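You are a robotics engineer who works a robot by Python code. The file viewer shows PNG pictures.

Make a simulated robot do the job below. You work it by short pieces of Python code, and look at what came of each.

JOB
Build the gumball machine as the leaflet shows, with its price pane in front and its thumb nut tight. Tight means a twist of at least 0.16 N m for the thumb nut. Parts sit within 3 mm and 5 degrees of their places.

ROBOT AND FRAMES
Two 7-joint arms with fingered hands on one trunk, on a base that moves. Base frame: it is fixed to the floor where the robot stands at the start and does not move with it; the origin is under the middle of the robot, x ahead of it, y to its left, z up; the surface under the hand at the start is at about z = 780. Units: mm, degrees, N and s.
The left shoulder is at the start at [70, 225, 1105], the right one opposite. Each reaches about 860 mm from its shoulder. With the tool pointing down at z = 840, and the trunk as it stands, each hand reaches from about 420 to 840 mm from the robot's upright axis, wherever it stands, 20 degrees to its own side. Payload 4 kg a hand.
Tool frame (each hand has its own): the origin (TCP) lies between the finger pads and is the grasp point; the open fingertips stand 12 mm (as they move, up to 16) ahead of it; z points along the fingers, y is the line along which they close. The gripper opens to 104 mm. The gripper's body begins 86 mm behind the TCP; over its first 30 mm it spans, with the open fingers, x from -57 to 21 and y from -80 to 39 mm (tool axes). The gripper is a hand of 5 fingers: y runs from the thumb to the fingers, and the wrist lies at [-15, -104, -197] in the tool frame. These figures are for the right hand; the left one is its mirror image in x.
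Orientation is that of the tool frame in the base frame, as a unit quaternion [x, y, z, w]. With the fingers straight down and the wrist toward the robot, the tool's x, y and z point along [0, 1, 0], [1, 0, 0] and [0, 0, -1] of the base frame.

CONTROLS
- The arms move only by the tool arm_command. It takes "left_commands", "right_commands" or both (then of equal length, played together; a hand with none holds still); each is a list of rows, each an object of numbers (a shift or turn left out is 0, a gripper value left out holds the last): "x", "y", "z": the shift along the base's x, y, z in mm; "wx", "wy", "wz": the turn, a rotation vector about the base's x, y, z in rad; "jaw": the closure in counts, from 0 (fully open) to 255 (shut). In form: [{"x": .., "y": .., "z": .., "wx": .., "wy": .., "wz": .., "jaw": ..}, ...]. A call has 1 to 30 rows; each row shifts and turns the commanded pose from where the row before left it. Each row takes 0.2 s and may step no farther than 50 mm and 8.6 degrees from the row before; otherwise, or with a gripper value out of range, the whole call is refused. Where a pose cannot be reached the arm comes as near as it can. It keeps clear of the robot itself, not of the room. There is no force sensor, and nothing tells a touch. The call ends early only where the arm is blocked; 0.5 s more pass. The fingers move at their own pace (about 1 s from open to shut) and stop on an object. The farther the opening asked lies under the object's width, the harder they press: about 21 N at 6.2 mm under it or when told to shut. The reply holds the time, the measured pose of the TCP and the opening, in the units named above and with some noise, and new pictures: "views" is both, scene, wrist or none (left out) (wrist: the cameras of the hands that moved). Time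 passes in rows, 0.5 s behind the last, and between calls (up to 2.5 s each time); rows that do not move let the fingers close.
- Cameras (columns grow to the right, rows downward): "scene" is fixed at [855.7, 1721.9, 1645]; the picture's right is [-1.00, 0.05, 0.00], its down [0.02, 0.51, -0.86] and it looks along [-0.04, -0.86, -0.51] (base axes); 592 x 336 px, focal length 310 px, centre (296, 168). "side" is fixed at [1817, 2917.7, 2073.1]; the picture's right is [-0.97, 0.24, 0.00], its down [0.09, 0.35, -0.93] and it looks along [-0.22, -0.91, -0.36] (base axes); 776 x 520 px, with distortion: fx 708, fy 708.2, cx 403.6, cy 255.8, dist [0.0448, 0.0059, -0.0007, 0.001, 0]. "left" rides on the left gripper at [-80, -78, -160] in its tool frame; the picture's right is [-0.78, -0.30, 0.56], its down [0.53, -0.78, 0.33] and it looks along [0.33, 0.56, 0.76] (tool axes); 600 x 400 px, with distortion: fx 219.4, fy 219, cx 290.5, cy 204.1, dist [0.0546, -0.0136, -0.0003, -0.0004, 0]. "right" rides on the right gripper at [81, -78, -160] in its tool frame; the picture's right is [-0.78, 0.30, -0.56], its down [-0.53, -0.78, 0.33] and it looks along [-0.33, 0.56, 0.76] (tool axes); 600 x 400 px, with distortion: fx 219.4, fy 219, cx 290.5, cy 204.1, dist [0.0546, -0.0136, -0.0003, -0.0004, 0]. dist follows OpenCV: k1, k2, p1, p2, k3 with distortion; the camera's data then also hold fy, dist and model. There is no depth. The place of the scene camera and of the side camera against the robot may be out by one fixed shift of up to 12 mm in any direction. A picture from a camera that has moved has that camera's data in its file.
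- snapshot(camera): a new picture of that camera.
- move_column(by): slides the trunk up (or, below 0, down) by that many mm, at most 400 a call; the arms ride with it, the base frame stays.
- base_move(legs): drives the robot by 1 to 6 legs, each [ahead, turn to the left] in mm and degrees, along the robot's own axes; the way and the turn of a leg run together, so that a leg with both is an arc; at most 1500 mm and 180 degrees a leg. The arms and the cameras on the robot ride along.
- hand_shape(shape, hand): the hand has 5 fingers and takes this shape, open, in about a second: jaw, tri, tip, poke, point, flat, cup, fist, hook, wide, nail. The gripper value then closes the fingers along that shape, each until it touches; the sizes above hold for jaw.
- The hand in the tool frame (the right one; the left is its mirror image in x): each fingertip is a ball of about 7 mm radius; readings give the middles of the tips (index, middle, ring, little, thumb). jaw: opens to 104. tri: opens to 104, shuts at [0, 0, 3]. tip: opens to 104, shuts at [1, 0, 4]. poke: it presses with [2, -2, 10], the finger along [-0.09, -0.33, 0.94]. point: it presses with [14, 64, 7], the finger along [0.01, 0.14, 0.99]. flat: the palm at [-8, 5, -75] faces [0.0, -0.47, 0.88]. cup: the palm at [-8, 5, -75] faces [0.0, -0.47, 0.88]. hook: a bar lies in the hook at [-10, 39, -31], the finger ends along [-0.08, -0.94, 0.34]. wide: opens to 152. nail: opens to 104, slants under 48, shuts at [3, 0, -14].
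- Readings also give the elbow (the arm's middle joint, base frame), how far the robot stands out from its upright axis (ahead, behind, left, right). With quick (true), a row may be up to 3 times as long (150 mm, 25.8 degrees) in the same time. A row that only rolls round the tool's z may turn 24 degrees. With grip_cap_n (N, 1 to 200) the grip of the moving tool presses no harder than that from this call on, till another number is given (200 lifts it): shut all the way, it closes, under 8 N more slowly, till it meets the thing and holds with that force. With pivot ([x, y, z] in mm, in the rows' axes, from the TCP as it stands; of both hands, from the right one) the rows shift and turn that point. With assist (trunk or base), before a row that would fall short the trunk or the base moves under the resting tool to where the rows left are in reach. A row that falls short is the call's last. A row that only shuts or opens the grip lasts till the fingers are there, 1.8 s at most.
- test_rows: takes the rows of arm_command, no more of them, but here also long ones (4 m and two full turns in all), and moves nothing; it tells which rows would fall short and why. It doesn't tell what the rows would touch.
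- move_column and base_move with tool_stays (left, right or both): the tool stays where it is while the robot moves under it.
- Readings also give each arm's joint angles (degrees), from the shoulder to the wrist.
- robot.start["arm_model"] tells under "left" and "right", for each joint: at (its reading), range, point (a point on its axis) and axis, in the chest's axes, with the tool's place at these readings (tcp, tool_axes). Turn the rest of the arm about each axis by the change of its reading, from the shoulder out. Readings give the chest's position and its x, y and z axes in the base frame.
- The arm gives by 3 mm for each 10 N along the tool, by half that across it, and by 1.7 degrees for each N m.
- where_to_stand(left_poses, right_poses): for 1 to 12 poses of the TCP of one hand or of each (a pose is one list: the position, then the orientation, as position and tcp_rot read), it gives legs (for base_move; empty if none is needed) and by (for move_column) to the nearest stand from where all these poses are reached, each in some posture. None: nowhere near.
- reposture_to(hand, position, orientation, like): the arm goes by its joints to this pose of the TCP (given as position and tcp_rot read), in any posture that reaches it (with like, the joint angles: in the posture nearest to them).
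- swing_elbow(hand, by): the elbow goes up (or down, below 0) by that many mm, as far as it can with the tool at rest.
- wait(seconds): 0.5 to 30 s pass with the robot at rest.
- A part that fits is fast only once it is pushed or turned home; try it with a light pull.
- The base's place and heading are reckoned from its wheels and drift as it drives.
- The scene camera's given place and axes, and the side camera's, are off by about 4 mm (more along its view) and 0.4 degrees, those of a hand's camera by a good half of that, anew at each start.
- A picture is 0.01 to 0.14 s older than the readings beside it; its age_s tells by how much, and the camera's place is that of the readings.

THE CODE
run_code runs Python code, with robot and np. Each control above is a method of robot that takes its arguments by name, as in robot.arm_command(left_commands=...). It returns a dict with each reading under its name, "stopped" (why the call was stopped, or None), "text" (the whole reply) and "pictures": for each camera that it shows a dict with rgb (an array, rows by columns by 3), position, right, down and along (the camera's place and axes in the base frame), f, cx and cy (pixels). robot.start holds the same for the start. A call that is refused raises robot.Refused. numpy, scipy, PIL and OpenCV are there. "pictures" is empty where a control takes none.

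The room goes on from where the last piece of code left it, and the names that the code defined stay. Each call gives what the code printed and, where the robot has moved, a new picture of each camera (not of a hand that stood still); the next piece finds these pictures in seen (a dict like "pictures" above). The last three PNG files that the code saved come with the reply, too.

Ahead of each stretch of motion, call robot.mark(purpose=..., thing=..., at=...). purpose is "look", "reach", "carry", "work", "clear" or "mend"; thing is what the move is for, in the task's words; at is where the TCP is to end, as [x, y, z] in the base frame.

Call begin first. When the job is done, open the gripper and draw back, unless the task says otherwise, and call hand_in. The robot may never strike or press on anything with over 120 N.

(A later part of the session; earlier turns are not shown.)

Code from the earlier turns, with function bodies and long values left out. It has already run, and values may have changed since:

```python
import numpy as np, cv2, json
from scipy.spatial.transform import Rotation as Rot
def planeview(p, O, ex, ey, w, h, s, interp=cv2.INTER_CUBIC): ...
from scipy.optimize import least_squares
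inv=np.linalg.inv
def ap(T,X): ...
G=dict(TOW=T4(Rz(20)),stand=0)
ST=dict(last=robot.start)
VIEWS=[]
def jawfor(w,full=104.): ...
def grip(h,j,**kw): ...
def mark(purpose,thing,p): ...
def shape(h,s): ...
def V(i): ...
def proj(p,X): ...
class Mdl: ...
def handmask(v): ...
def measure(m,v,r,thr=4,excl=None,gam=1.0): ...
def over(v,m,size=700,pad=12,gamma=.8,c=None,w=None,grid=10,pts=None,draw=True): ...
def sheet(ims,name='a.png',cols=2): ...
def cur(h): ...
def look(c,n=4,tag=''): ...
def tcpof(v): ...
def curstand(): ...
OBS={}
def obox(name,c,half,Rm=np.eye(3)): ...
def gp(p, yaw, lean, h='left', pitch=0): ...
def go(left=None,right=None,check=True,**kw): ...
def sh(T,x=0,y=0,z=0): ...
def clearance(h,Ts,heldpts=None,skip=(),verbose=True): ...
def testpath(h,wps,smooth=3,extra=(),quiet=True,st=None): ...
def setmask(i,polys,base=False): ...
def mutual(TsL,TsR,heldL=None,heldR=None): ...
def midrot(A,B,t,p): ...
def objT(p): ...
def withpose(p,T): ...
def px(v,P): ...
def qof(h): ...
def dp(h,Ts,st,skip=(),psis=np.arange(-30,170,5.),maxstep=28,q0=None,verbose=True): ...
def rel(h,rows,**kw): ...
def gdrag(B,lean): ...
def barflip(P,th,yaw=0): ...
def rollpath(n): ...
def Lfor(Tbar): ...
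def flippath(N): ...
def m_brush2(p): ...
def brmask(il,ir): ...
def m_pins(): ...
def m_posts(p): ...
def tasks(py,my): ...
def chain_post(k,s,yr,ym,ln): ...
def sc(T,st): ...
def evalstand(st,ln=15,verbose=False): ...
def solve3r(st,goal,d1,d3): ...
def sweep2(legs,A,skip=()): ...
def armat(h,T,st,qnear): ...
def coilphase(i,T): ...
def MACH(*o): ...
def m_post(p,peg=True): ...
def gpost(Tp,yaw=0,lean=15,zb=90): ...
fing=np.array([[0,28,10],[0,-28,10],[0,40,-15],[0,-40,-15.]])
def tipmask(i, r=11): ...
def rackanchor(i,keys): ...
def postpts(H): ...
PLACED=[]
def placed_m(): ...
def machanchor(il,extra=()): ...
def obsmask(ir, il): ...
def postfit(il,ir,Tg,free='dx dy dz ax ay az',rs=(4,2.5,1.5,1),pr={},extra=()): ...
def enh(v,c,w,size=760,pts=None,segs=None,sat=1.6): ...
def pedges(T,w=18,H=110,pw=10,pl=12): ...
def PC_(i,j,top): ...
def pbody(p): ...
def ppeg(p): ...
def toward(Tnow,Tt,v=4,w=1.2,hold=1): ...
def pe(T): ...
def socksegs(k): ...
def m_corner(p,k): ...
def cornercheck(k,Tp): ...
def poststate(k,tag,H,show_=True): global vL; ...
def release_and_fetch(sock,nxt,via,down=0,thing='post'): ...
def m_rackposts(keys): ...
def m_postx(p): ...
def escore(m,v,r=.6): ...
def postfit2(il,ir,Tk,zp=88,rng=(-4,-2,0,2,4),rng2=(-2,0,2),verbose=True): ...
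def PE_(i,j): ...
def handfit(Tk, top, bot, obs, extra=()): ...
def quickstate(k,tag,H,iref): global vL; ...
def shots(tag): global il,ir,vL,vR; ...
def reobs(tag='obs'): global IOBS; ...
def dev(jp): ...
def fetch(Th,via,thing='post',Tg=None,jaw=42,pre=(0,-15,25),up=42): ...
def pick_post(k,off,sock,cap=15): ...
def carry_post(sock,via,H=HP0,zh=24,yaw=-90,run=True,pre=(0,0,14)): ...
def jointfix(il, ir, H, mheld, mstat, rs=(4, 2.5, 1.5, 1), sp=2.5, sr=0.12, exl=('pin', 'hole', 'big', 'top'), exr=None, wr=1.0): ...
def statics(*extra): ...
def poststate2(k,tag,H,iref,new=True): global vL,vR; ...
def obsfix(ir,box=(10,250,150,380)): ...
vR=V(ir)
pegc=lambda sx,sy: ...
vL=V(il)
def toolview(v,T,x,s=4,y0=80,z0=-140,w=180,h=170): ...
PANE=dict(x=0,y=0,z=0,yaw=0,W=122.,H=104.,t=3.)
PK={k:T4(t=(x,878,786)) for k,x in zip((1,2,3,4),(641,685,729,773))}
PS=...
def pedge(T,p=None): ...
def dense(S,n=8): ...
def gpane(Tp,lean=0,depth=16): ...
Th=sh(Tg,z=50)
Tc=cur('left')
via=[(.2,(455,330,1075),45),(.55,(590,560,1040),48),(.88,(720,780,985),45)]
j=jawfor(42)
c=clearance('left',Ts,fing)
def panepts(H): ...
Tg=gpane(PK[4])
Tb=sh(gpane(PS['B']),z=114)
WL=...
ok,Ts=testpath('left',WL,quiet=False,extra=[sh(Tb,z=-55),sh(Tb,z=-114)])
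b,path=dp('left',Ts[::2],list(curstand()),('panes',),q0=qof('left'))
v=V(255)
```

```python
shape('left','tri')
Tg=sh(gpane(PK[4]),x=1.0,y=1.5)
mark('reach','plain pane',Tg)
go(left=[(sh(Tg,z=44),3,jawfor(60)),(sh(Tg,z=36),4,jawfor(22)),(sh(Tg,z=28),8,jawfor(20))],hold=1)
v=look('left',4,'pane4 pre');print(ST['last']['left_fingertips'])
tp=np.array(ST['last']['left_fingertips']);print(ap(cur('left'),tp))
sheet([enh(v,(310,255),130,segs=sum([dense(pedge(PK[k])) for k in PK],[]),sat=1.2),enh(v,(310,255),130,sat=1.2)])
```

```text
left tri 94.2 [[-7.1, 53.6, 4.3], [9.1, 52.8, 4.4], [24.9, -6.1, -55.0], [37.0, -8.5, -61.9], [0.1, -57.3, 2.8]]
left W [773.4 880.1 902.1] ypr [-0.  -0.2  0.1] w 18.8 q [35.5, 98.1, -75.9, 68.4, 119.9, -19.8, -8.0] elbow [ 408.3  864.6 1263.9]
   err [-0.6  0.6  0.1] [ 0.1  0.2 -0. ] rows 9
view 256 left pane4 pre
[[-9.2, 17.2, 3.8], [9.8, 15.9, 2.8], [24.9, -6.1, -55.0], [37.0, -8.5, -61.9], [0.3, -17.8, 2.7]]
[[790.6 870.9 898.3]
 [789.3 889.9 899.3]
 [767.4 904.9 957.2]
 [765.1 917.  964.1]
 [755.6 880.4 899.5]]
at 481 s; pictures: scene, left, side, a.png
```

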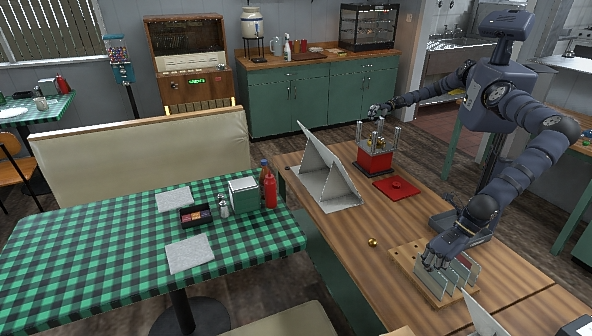

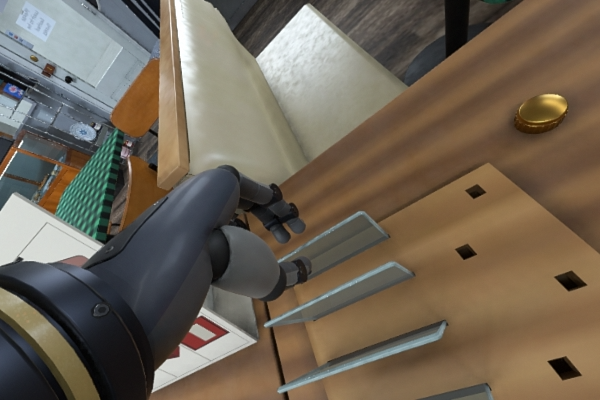

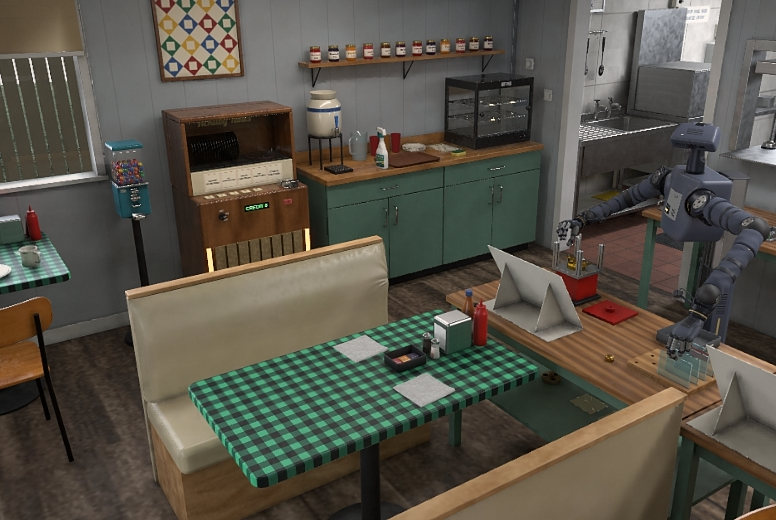

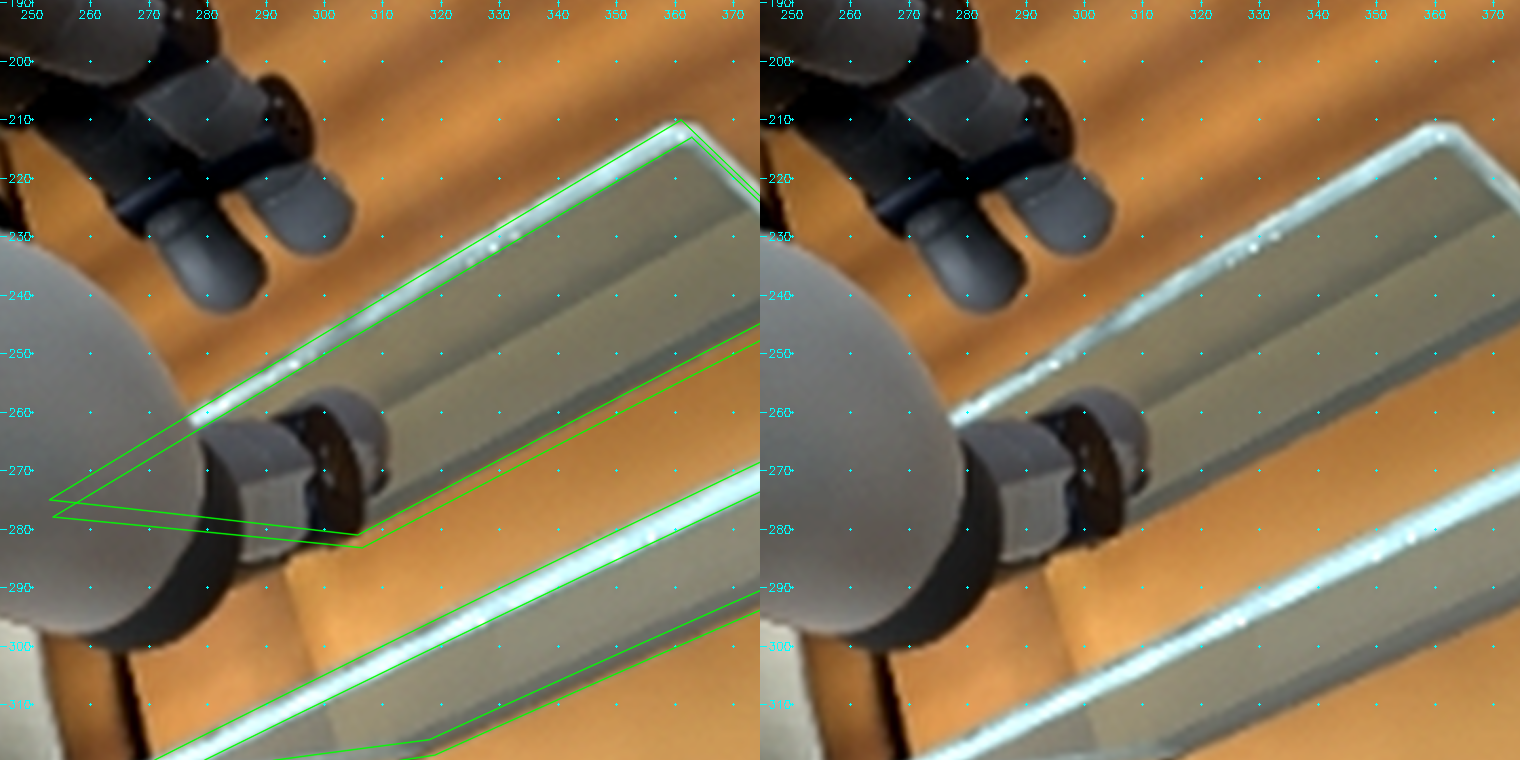

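```python
go(left=[(sh(Tg,z=10),12,jawfor(20)),(Tg,7,jawfor(18))],quiet=True)
grip('left',255,grip_cap_n=16)
vg=look('left',4,'pane4 gripped')
sheet([enh(vg,(325,245),130,segs=sum([dense(pedge(PK[k])) for k in PK],[]),sat=1.2),enh(vg,(325,245),130,sat=1.2)])
```

```text
left W [773.9 879.5 874. ] ypr [-0.   0.2 -0. ] w 0.3 q [36.0, 95.0, -79.4, 65.7, 125.2, -16.6, -12.9] elbow [ 417.5  857.1 1249.1]
   tips [[-8.5, 5.4, 4.3], [9.3, 5.7, 3.0], [24.3, -7.3, -56.9], [36.2, -7.7, -63.5], [-0.7, -6.9, 2.2]]
view 257 left pane4 gripped
at 484 s; pictures: scene, left, side, a.png
```

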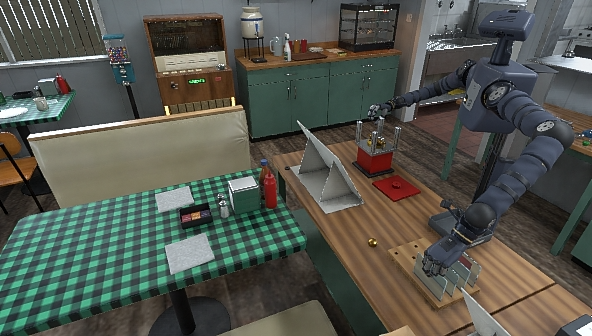

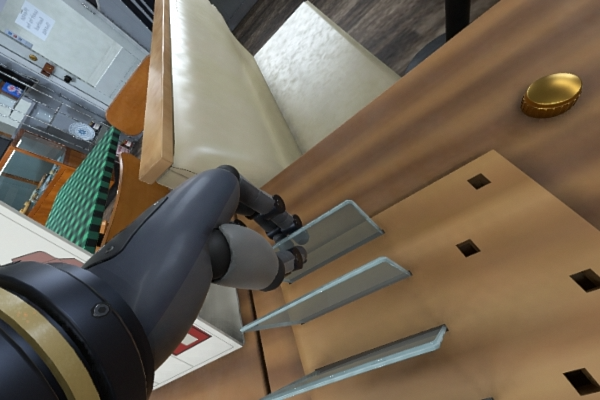

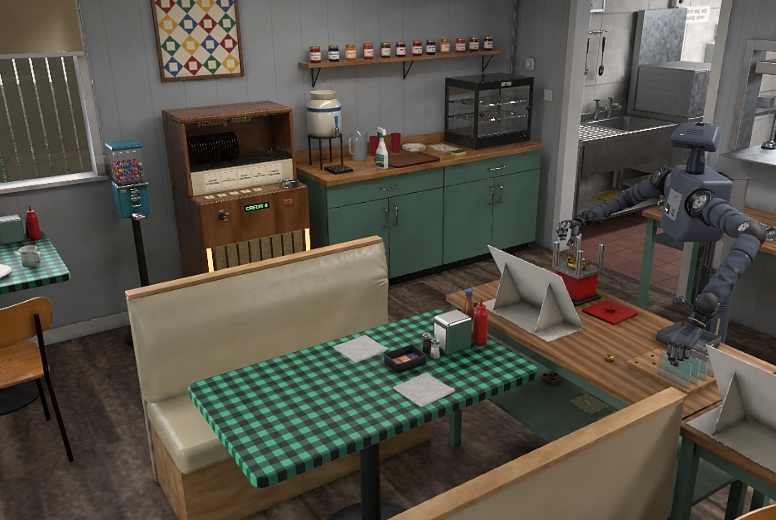

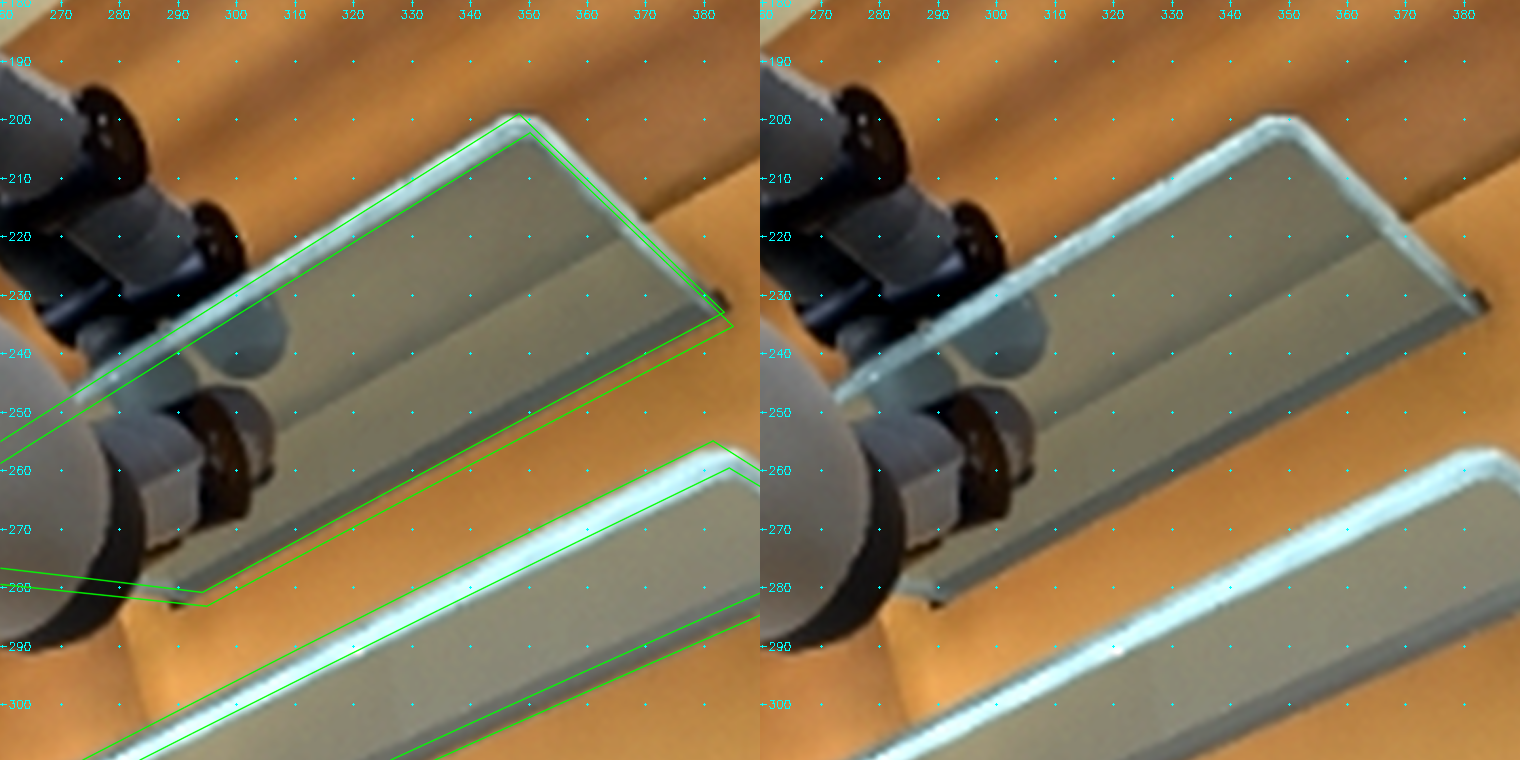

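```python
mark('carry','plain pane',gpane(PS['B']))
rel('left',[(0,0,3),(0,0,7),(0,0,10),(0,0,12)]);print(ST['last']['left_fingertips'])
v=look('left',4,'pane4 lifted');IP=v['id']
Hn=inv(tcpof(vg))@PK[4]
sheet([enh(v,(330,245),130,segs=dense(pedge(tcpof(v)@Hn)),sat=1.2),enh(v,(330,245),130,sat=1.2),enh(v,(372,222),44),enh(v,(298,275),44)])
```

```text
left W [775.  879.6 906.1] ypr [-0.   0.2  0.1] w 0.2 q [35.5, 98.5, -75.6, 68.7, 120.0, -19.7, -8.1] elbow [ 405.3  860.6 1265. ]
[[-9.3, 5.0, 4.0], [7.8, 6.6, 2.7], [24.7, -5.5, -65.4], [37.2, -6.6, -69.7], [-0.7, -6.9, 2.2]]
view 258 left pane4 lifted
at 485 s; pictures: scene, left, side, a.png
```

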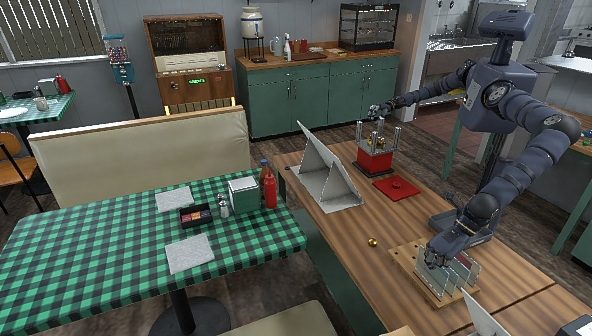

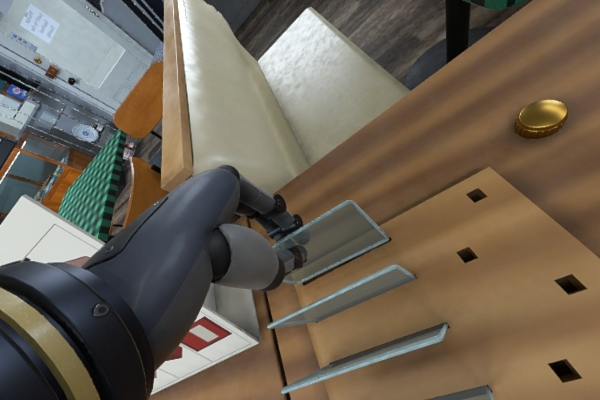

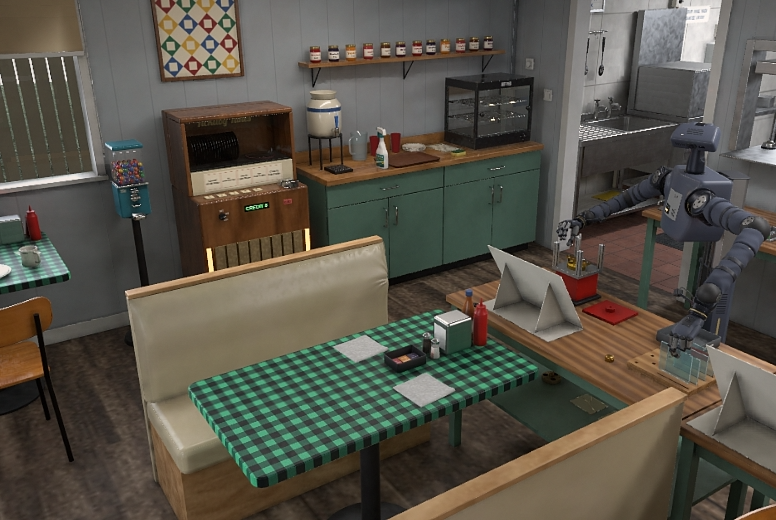

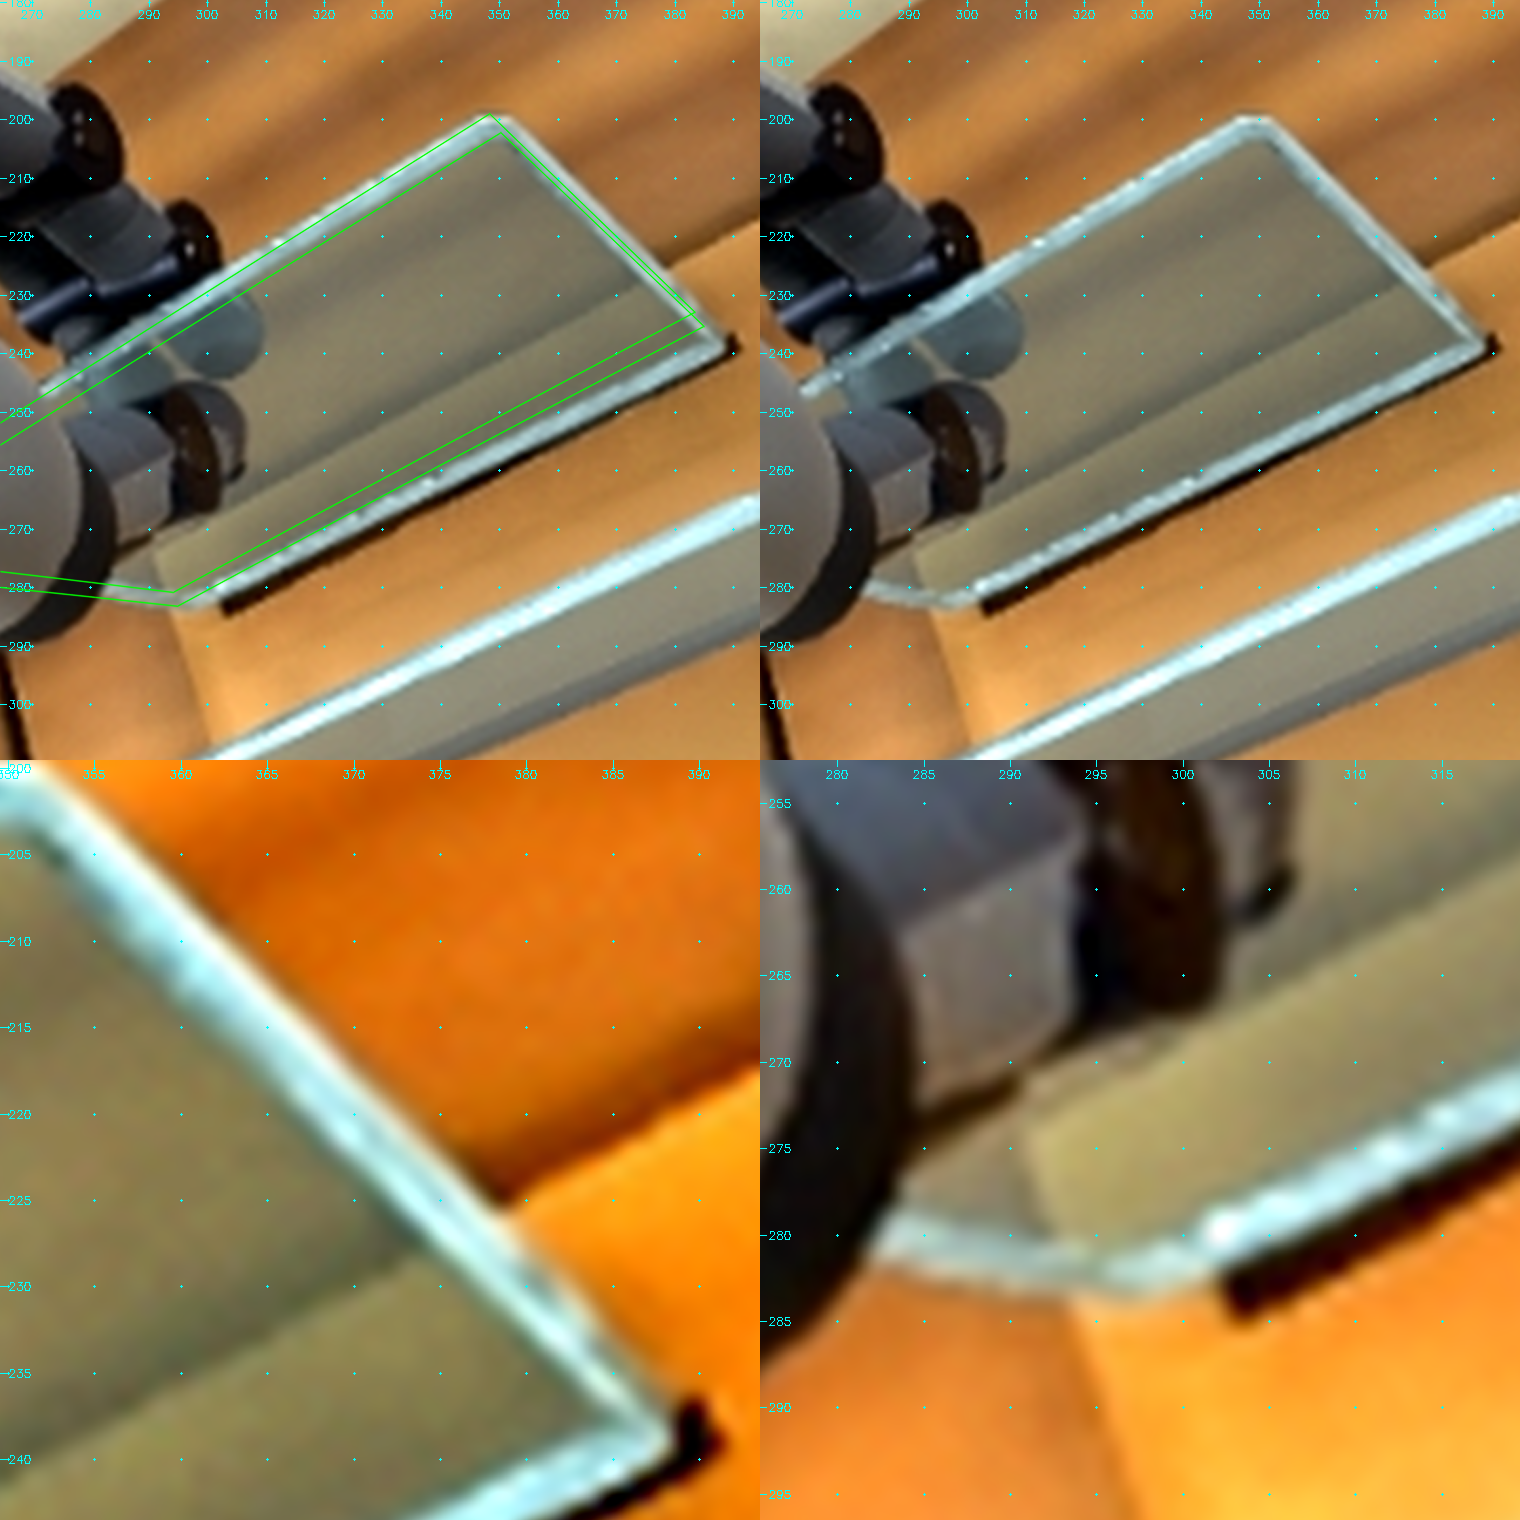

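```python
def m_pane(p,n=22):
    m=Mdl();m.T=objT(p);b=p['W']/2;H=p['H'];e=p.get('e',1.)
    m.seg((0,-b+e,H-e),(0,b-e,H-e),n,kind=1,tag='ptop',m=.06);m.seg((0,-b+e,e),(0,b-e,e),n,kind=1,tag='pbot',m=.06)
    m.seg((0,-b+e,e),(0,-b+e,H-e),n,kind=1,tag='pnear',m=.12);m.seg((0,b-e,e),(0,b-e,H-e),n,kind=1,tag='pfar',m=.1)
    return m.fin()
THUMB=[(0,400),(0,255),(90,260),(190,172),(225,162),(245,168),(285,195),(305,212),(306,228),(280,243),(279,247),(300,243),(309,250),(308,265),(300,270),(286,277),(282,286),(270,293),(255,293),(208,283),(205,310),(150,375),(150,400)]
def panemask(i): setmask(i,[THUMB])
panemask(IP);v=V(IP)
def panefit(i,H0,free='dx dy dz ax ay az',P=None,rs=(4,2.5,1.5,1),verbose=True):
    # fit in the tool frame of the view; the plane is tied to the pinch
    panemask(i);v=V(i);Tt=tcpof(v);tp=np.array(VIEWS[i]['tips']);pc=np.array([0,((tp[0,1]+tp[1,1])/2+tp[4,1])/2,3.])
    p=withpose(P or PANE,Tt@H0);free=free.split()
    for r in rs:
        m=m_pane(p);idx,q,n,w=measure(m,v,r,3)
        def f(x):
            pp={**p,**dict(zip(free,x))};T=objT(pp)
            return np.r_[((proj(v,m_pane(pp).pts(v['position'])[idx])-q)*n).sum(1)*w/.25,ap(inv(T),ap(Tt,pc))[0]/PINCH_SD]
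        so=least_squares(f,[p[k] for k in free],loss='cauchy',f_scale=max(1,r));p.update(zip(free,map(float,so.x)))
    T=objT(p);H=inv(Tt)@T
    if verbose:
        sd=np.sqrt(np.diag(np.linalg.pinv(so.jac.T@so.jac)));print(' '.join(f'{k}={p[k]:.2f}({s:.2f})' for k,s in zip(free,sd)),'n',np.bincount(m.eid[idx]),'med',np.median(np.abs(so.fun*.25)).round(2),'pinch in pane',ap(inv(H),pc))
    return H,p
PINCH_SD=.3
H,p=panefit(IP,Hn,'dx dy dz ax ay az W H')
print(Rot.from_matrix(objT(p)[:3,:3]).as_euler('ZYX',degrees=True),objT(p)[:3,3])
H,p2=panefit(IP,Hn,'dx dy dz ax ay az',P=dict(PANE,H=108))
print(Rot.from_matrix(objT(p2)[:3,:3]).as_euler('ZYX',degrees=True),objT(p2)[:3,3])
sheet([over(V(IP),m_pane(p),gamma=1),over(V(IP),m_pane(p2),gamma=1)])
```

```text
dx=16.38(7.13) dy=16.78(6.43) dz=-72.58(24.41) ax=2.62(0.33) ay=-5.70(1.64) az=-1.16(0.15) W=146.17(9.07) H=190.32(27.45) n [ 6 22 22  4] med 0.14 pinch in pane [  0.   -8.2 158.9]
[-1.2 -5.7  2.7] [790.5 895.  745.5]
dx=-4.18(0.28) dy=-0.83(0.27) dz=-2.38(1.01) ax=0.83(0.17) ay=3.71(0.16) az=-1.33(0.15) n [ 7 22 22  4] med 0.14 pinch in pane [-1.2  3.7 87.4]
[-1.3  3.7  0.9] [769.9 877.4 815.7]
at 485 s; pictures: a.png
```

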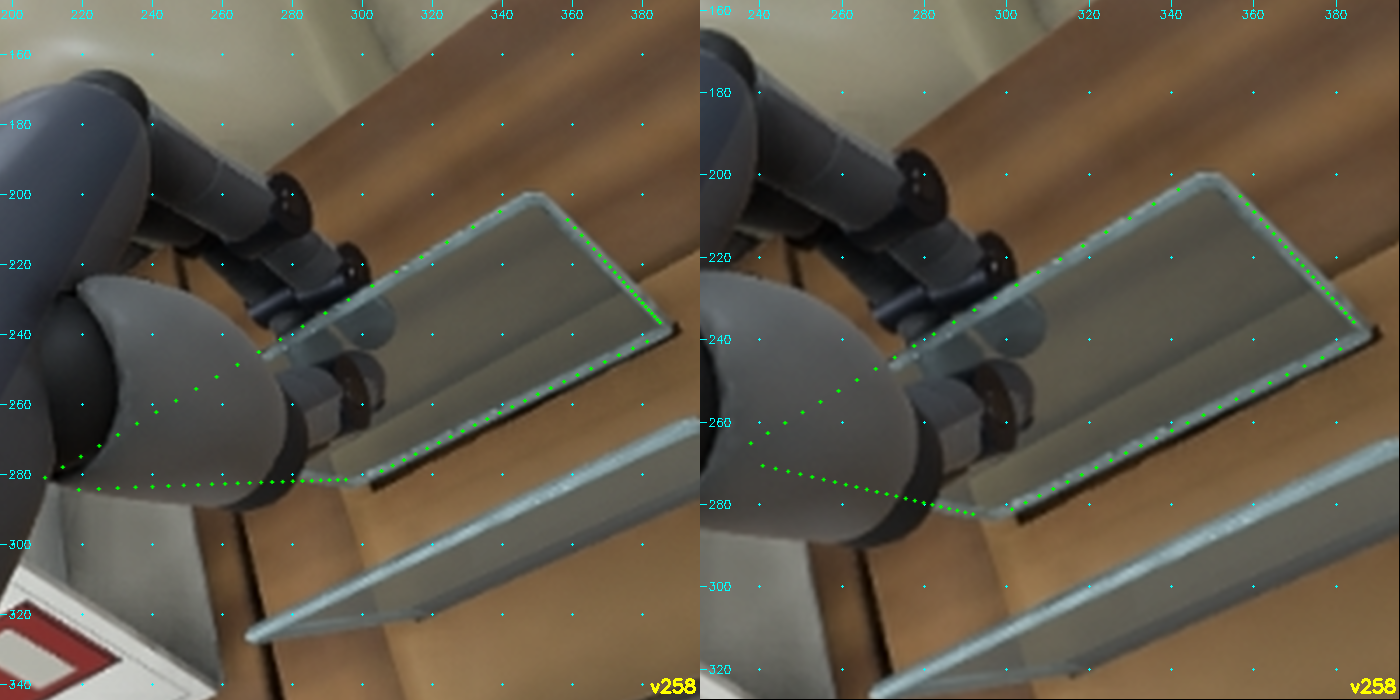

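```python
from scipy.ndimage import gaussian_filter1d as gf1
def bands(m,v,r,wmm=3.9,thr=8,excl=None):
    o=v['position'];X=m.pts(o);q=proj(v,X);tq=proj(v,X+m.Tg*0.5)-q;ln=np.linalg.norm(tq,axis=1);tq/=ln[:,None]+1e-9;nq=np.c_[-tq[:,1],tq[:,0]]
    hm=v['mask'] if 'mask' in v else handmask(v);qi=np.clip(q.round().astype(int),0,[599,399])
    ok=m.vis(o)&(hm[qi[:,1],qi[:,0]]==0)&(q[:,0]>5)&(q[:,0]<594)&(q[:,1]>5)&(q[:,1]<394)
    if excl: ok&=~np.isin(m.eid,[i for i,t in enumerate(m.tags) if t in excl])
    idx=np.where(ok)[0];ss=np.arange(-r-6,r+6.01,.125);img=v['rgb'].astype(np.float32);img=img[...,2]*.7+img[...,1]*.6-img[...,0]*.5
    out=[]
    for i in idx:
        pr=0
        for tt in(-1.5,-.5,.5,1.5):
            c=(q[i]+nq[i]*ss[:,None]+tq[i]*tt).astype(np.float32);pr=pr+cv2.remap(img,c[None,:,0],c[None,:,1],cv2.INTER_CUBIC)[0]/4
        g=gf1(pr,3,order=1,mode='nearest')*8;d=X[i]-o;d/=np.linalg.norm(d);e3=np.cross(d,m.Tg[i]);e3/=np.linalg.norm(e3)
        w=max(abs((proj(v,X[i]+e3*wmm)[0]-q[i])@nq[i]),1.7);best=None
        up=[k for k in range(1,len(ss)-1) if g[k]>=g[k-1] and g[k]>g[k+1] and g[k]>thr*.6];dn=[k for k in range(1,len(ss)-1) if g[k]<=g[k-1] and g[k]<g[k+1] and g[k]<-thr*.6]
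        for a in up:
            for b in dn:
                ww=ss[b]-ss[a];c=(ss[a]+ss[b])/2
                if .6*w<ww<1.35*w and abs(c)<=r:
                    s=np.sqrt(g[a]*-g[b])
                    sc=s*np.exp(-.5*(c/r)**2)
                    if s>thr and (best is None or sc>best[0]): best=(sc,c,s,ww/w*wmm)
        if best: out.append((i,best[1],min(best[2]/25,1),best[3]))
    if not out: return np.zeros(0,int),q[:0],nq[:0],np.zeros(0)
    out=np.array(out);idx=out[:,0].astype(int);G['bw']=out[:,3]
    return idx,q[idx]+nq[idx]*out[:,1:2],nq[idx],np.clip(out[:,2],.3,1)
PANE['e']=1.5
def panefit(i,H0,free='dx dy dz ax ay az',P=None,rs=(5,2.5,1.5),verbose=True,prior={}):
    panemask(i);v=V(i);Tt=tcpof(v);tp=np.array(VIEWS[i]['tips']);pc=np.array([0,((tp[0,1]+tp[1,1])/2+tp[4,1])/2,3.])
    p=withpose(P or PANE,Tt@H0);free=free.split();p0=dict(p)
    for r in rs:
        m=m_pane(p);idx,q,n,w=bands(m,v,r)
        def f(x):
            pp={**p,**dict(zip(free,x))};T=objT(pp)
            return np.r_[((proj(v,m_pane(pp).pts(v['position'])[idx])-q)*n).sum(1)*w/.25,ap(inv(T),ap(Tt,pc))[0]/PINCH_SD,[(pp[k]-p0[k])/s for k,s in prior.items()]]
        so=least_squares(f,[p[k] for k in free],loss='soft_l1',f_scale=max(1,r*.6));p.update(zip(free,map(float,so.x)))
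    T=objT(p);H=inv(Tt)@T
    if verbose:
        sd=np.sqrt(np.diag(np.linalg.pinv(so.jac.T@so.jac)));print(' '.join(f'{k}={p[k]:.2f}({s:.2f})' for k,s in zip(free,sd)),'n',np.bincount(m.eid[idx]),'med',np.median(np.abs(so.fun*.25)).round(2),'pinch in pane',ap(inv(H),pc),'bw',[np.median(G['bw'][m.eid[idx]==k]).round(1) for k in np.unique(m.eid[idx])])
    return H,p
for Hh in(104,106,108,110):
    H,p=panefit(IP,Hn,'dx dy dz ax ay az W',P=dict(PANE,H=Hh));T=objT(p)
    print(Hh,Rot.from_matrix(T[:3,:3]).as_euler('ZYX',degrees=True),T[:3,3],'top',ap(T,[0,0,Hh]))
H,p=panefit(IP,Hn,'dx dy dz ax ay az W H');T=objT(p);print(Rot.from_matrix(T[:3,:3]).as_euler('ZYX',degrees=True),T[:3,3])
sheet([over(V(IP),m_pane(p),gamma=1)])
```

```text
dx=-5.43(0.17) dy=-3.04(0.27) dz=2.27(0.56) ax=-0.57(0.15) ay=3.91(0.09) az=-1.73(0.12) W=122.09(0.54) n [ 7 22 20  4] med 0.05 pinch in pane [ 0.   3.9 82.9] bw [np.float64(2.8), np.float64(3.2), np.float64(3.1), np.float64(3.3)]
104 [-1.7  3.9 -0.5] [768.7 875.2 820.4] top [775.8 875.8 924.1]
dx=-4.89(0.17) dy=-2.59(0.27) dz=0.49(0.57) ax=-0.47(0.14) ay=3.48(0.09) az=-1.68(0.12) W=122.72(0.54) n [ 7 22 20  4] med 0.05 pinch in pane [ 0.   3.6 84.7] bw [np.float64(2.7), np.float64(3.3), np.float64(3.1), np.float64(3.4)]
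106 [-1.7  3.5 -0.4] [769.2 875.7 818.6] top [775.7 876.1 924.4]
dx=-4.39(0.18) dy=-2.15(0.28) dz=-1.25(0.58) ax=-0.31(0.14) ay=3.09(0.09) az=-1.63(0.12) W=123.23(0.55) n [ 7 22 21  4] med 0.06 pinch in pane [ 0.   3.3 86.4] bw [np.float64(2.8), np.float64(3.3), np.float64(3.1), np.float64(3.4)]
108 [-1.6  3.1 -0.2] [769.7 876.1 816.9] top [775.6 876.3 924.7]
dx=-3.86(0.18) dy=-1.72(0.28) dz=-3.02(0.59) ax=-0.22(0.13) ay=2.69(0.09) az=-1.61(0.12) W=123.85(0.55) n [ 6 22 21  4] med 0.06 pinch in pane [-0.   3.  88.1] bw [np.float64(2.7), np.float64(3.3), np.float64(3.1), np.float64(3.4)]
110 [-1.6  2.7 -0.1] [770.3 876.5 815.1] top [775.5 876.6 925. ]
dx=-3.61(3.86) dy=-1.48(3.29) dz=-3.86(12.96) ax=-0.16(0.70) ay=2.51(2.77) az=-1.60(0.26) W=124.16(4.60) H=110.98(14.61) n [ 6 22 21  4] med 0.06 pinch in pane [ 0.   2.9 88.9] bw [np.float64(2.7), np.float64(3.3), np.float64(3.0), np.float64(3.4)]
[-1.6  2.5 -0.1] [770.5 876.8 814.2]
at 485 s; pictures: a.png
```

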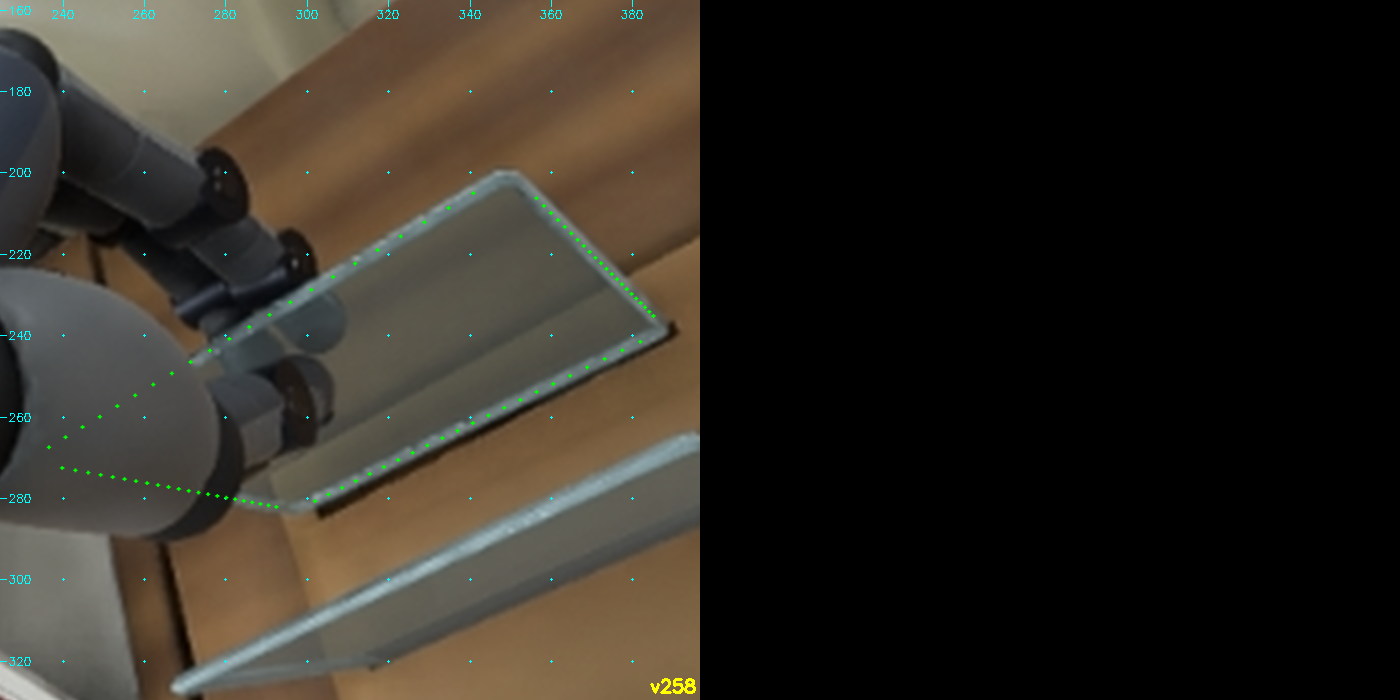

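```python
PANE.update(H=107.,W=123.)
HN,p=panefit(IP,Hn)
del OBS['panes']
for k in(1,2,3): obox('pane%d'%k,(PK[k][0,3],878,845),(2.5,62,47))
def panepts(H): return ap(H,np.array([[0,y,z] for y in np.linspace(-61.5,61.5,17) for z in(0,35,70,107)]))
def carry_pane(slot,via,H,zh=118,pre=(0,30,12),run=True,minheld=7):
    Tc=cur('left');Th=sh(PS[slot],z=zh)@inv(H)
    WL=[(midrot(Tc,Th,t,P),v,255,7) for t,P,v in via]+[(sh(Th,*pre),26,255),(Th,12,255)]
    ok,Ts=testpath('left',WL,quiet=False,extra=[sh(Th,z=-zh/2),sh(Th,z=-zh)]);c=clearance('left',Ts,panepts(H));mu=mutual(Ts,[cur('right')]*len(Ts),panepts(H));print('mutual',min(mu),len(Ts))
    good=ok and c[:,0].min()>8 and c[:,1].min()>minheld and min(mu)>18
    if run and good: go(left=WL,hold=2);print([l for l in ST['last']['text'].split('\n') if 'reach' in l or 'short' in l])
    else: print('not run',good)
    return Th
via=[(.1,(776,830,935),26),(.25,(765,720,990),44),(.5,(695,570,1075),46),(.75,(605,430,1140),46),(.95,(568,320,1152),44)]
Th=carry_pane('B',via,HN,run=False)
```

```text
dx=-4.65(0.15) dy=-2.38(0.15) dz=-0.37(0.49) ax=-0.40(0.13) ay=3.29(0.08) az=-1.67(0.11) n [ 7 22 20  4] med 0.05 pinch in pane [-0.   3.4 85.5] bw [np.float64(2.8), np.float64(3.3), np.float64(3.1), np.float64(3.3)]
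left every row is in reach
hand [42, 45, 55, 68, 87, 116, 143, 176, 212, 225, 215, 216, 226, 242, 219, 196, 175, 162, 143, 125, 108, 96, 88, 83, 79, 78]
held [21, 25, 34, 38, 37, 35, 45, 78, 118, 156, 142, 143, 159, 167, 127, 88, 51, 33, 31, 28, 26, 23, 19, 14, 11, 10]
mutual 153 26
not run True
at 485 s; pictures: scene, side
```

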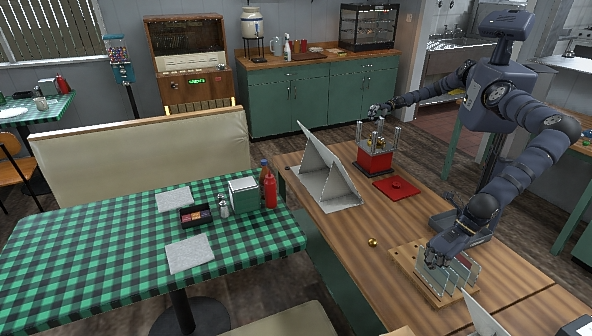

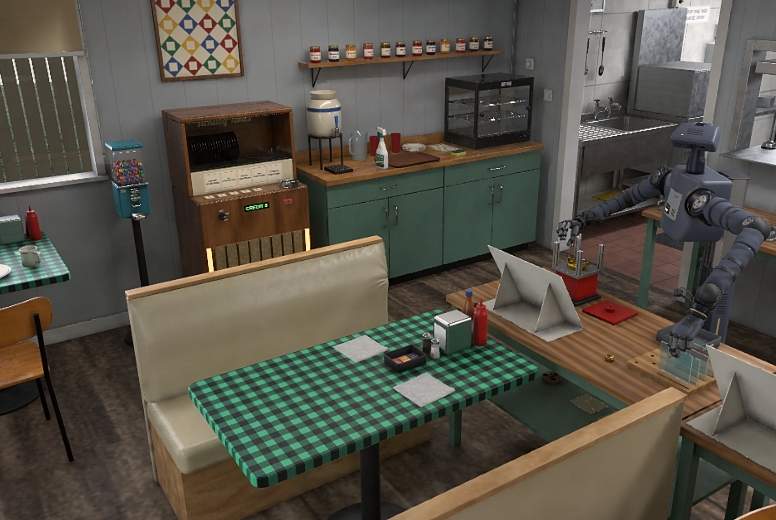

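```python
Th=carry_pane('B',via,HN)
shots('B hover');print(ST['last']['left_fingertips'])
print([l for l in ST['last']['text'].split('\n') if 'allow' in l])
T=tcpof(vL)@HN
posts=sum([pe(k)[4:6] for k in PLACED],[])
sheet([enh(vL,(340,250),130,segs=dense(pedge(T))+posts,sat=1.2),enh(vL,(340,250),130,sat=1.2),enh(vR,px(vR,[560,174,1070]),200,segs=dense(pedge(T))+posts,sat=1.2),enh(vR,px(vR,[560,174,1070]),200,sat=1.2)])
```

```text
left every row is in reach
hand [42, 45, 55, 68, 87, 116, 143, 176, 212, 225, 215, 216, 226, 242, 219, 196, 175, 162, 143, 125, 108, 96, 88, 83, 79, 78]
held [21, 25, 34, 38, 37, 35, 45, 78, 118, 156, 142, 143, 159, 167, 127, 88, 51, 33, 31, 28, 26, 23, 19, 14, 11, 10]
mutual 153 26
left W [ 560.4  177.5 1127.2] ypr [1.4 3.6 0. ] w 0.2 q [111.1, 17.8, -101.2, 99.2, 71.7, -98.5, 112.0] elbow [ 537.9  484.9 1350.2]
   err [-0.5 -0.4 -0.3] [-0.2 -0.1 -0.3] rows 27
[]
view 259 left B hover
view 260 right B hover obs
obs sway (0.03, 0.56, -0.94)
[[-9.3, 5.0, 4.0], [7.8, 6.6, 2.7], [25.2, -3.6, -65.0], [37.2, -6.6, -69.7], [-0.7, -6.9, 2.2]]
["left joints allow a turn about the tool's z of: [240.0, -100.0]"]
at 491 s; pictures: scene, left, side, a.png
```

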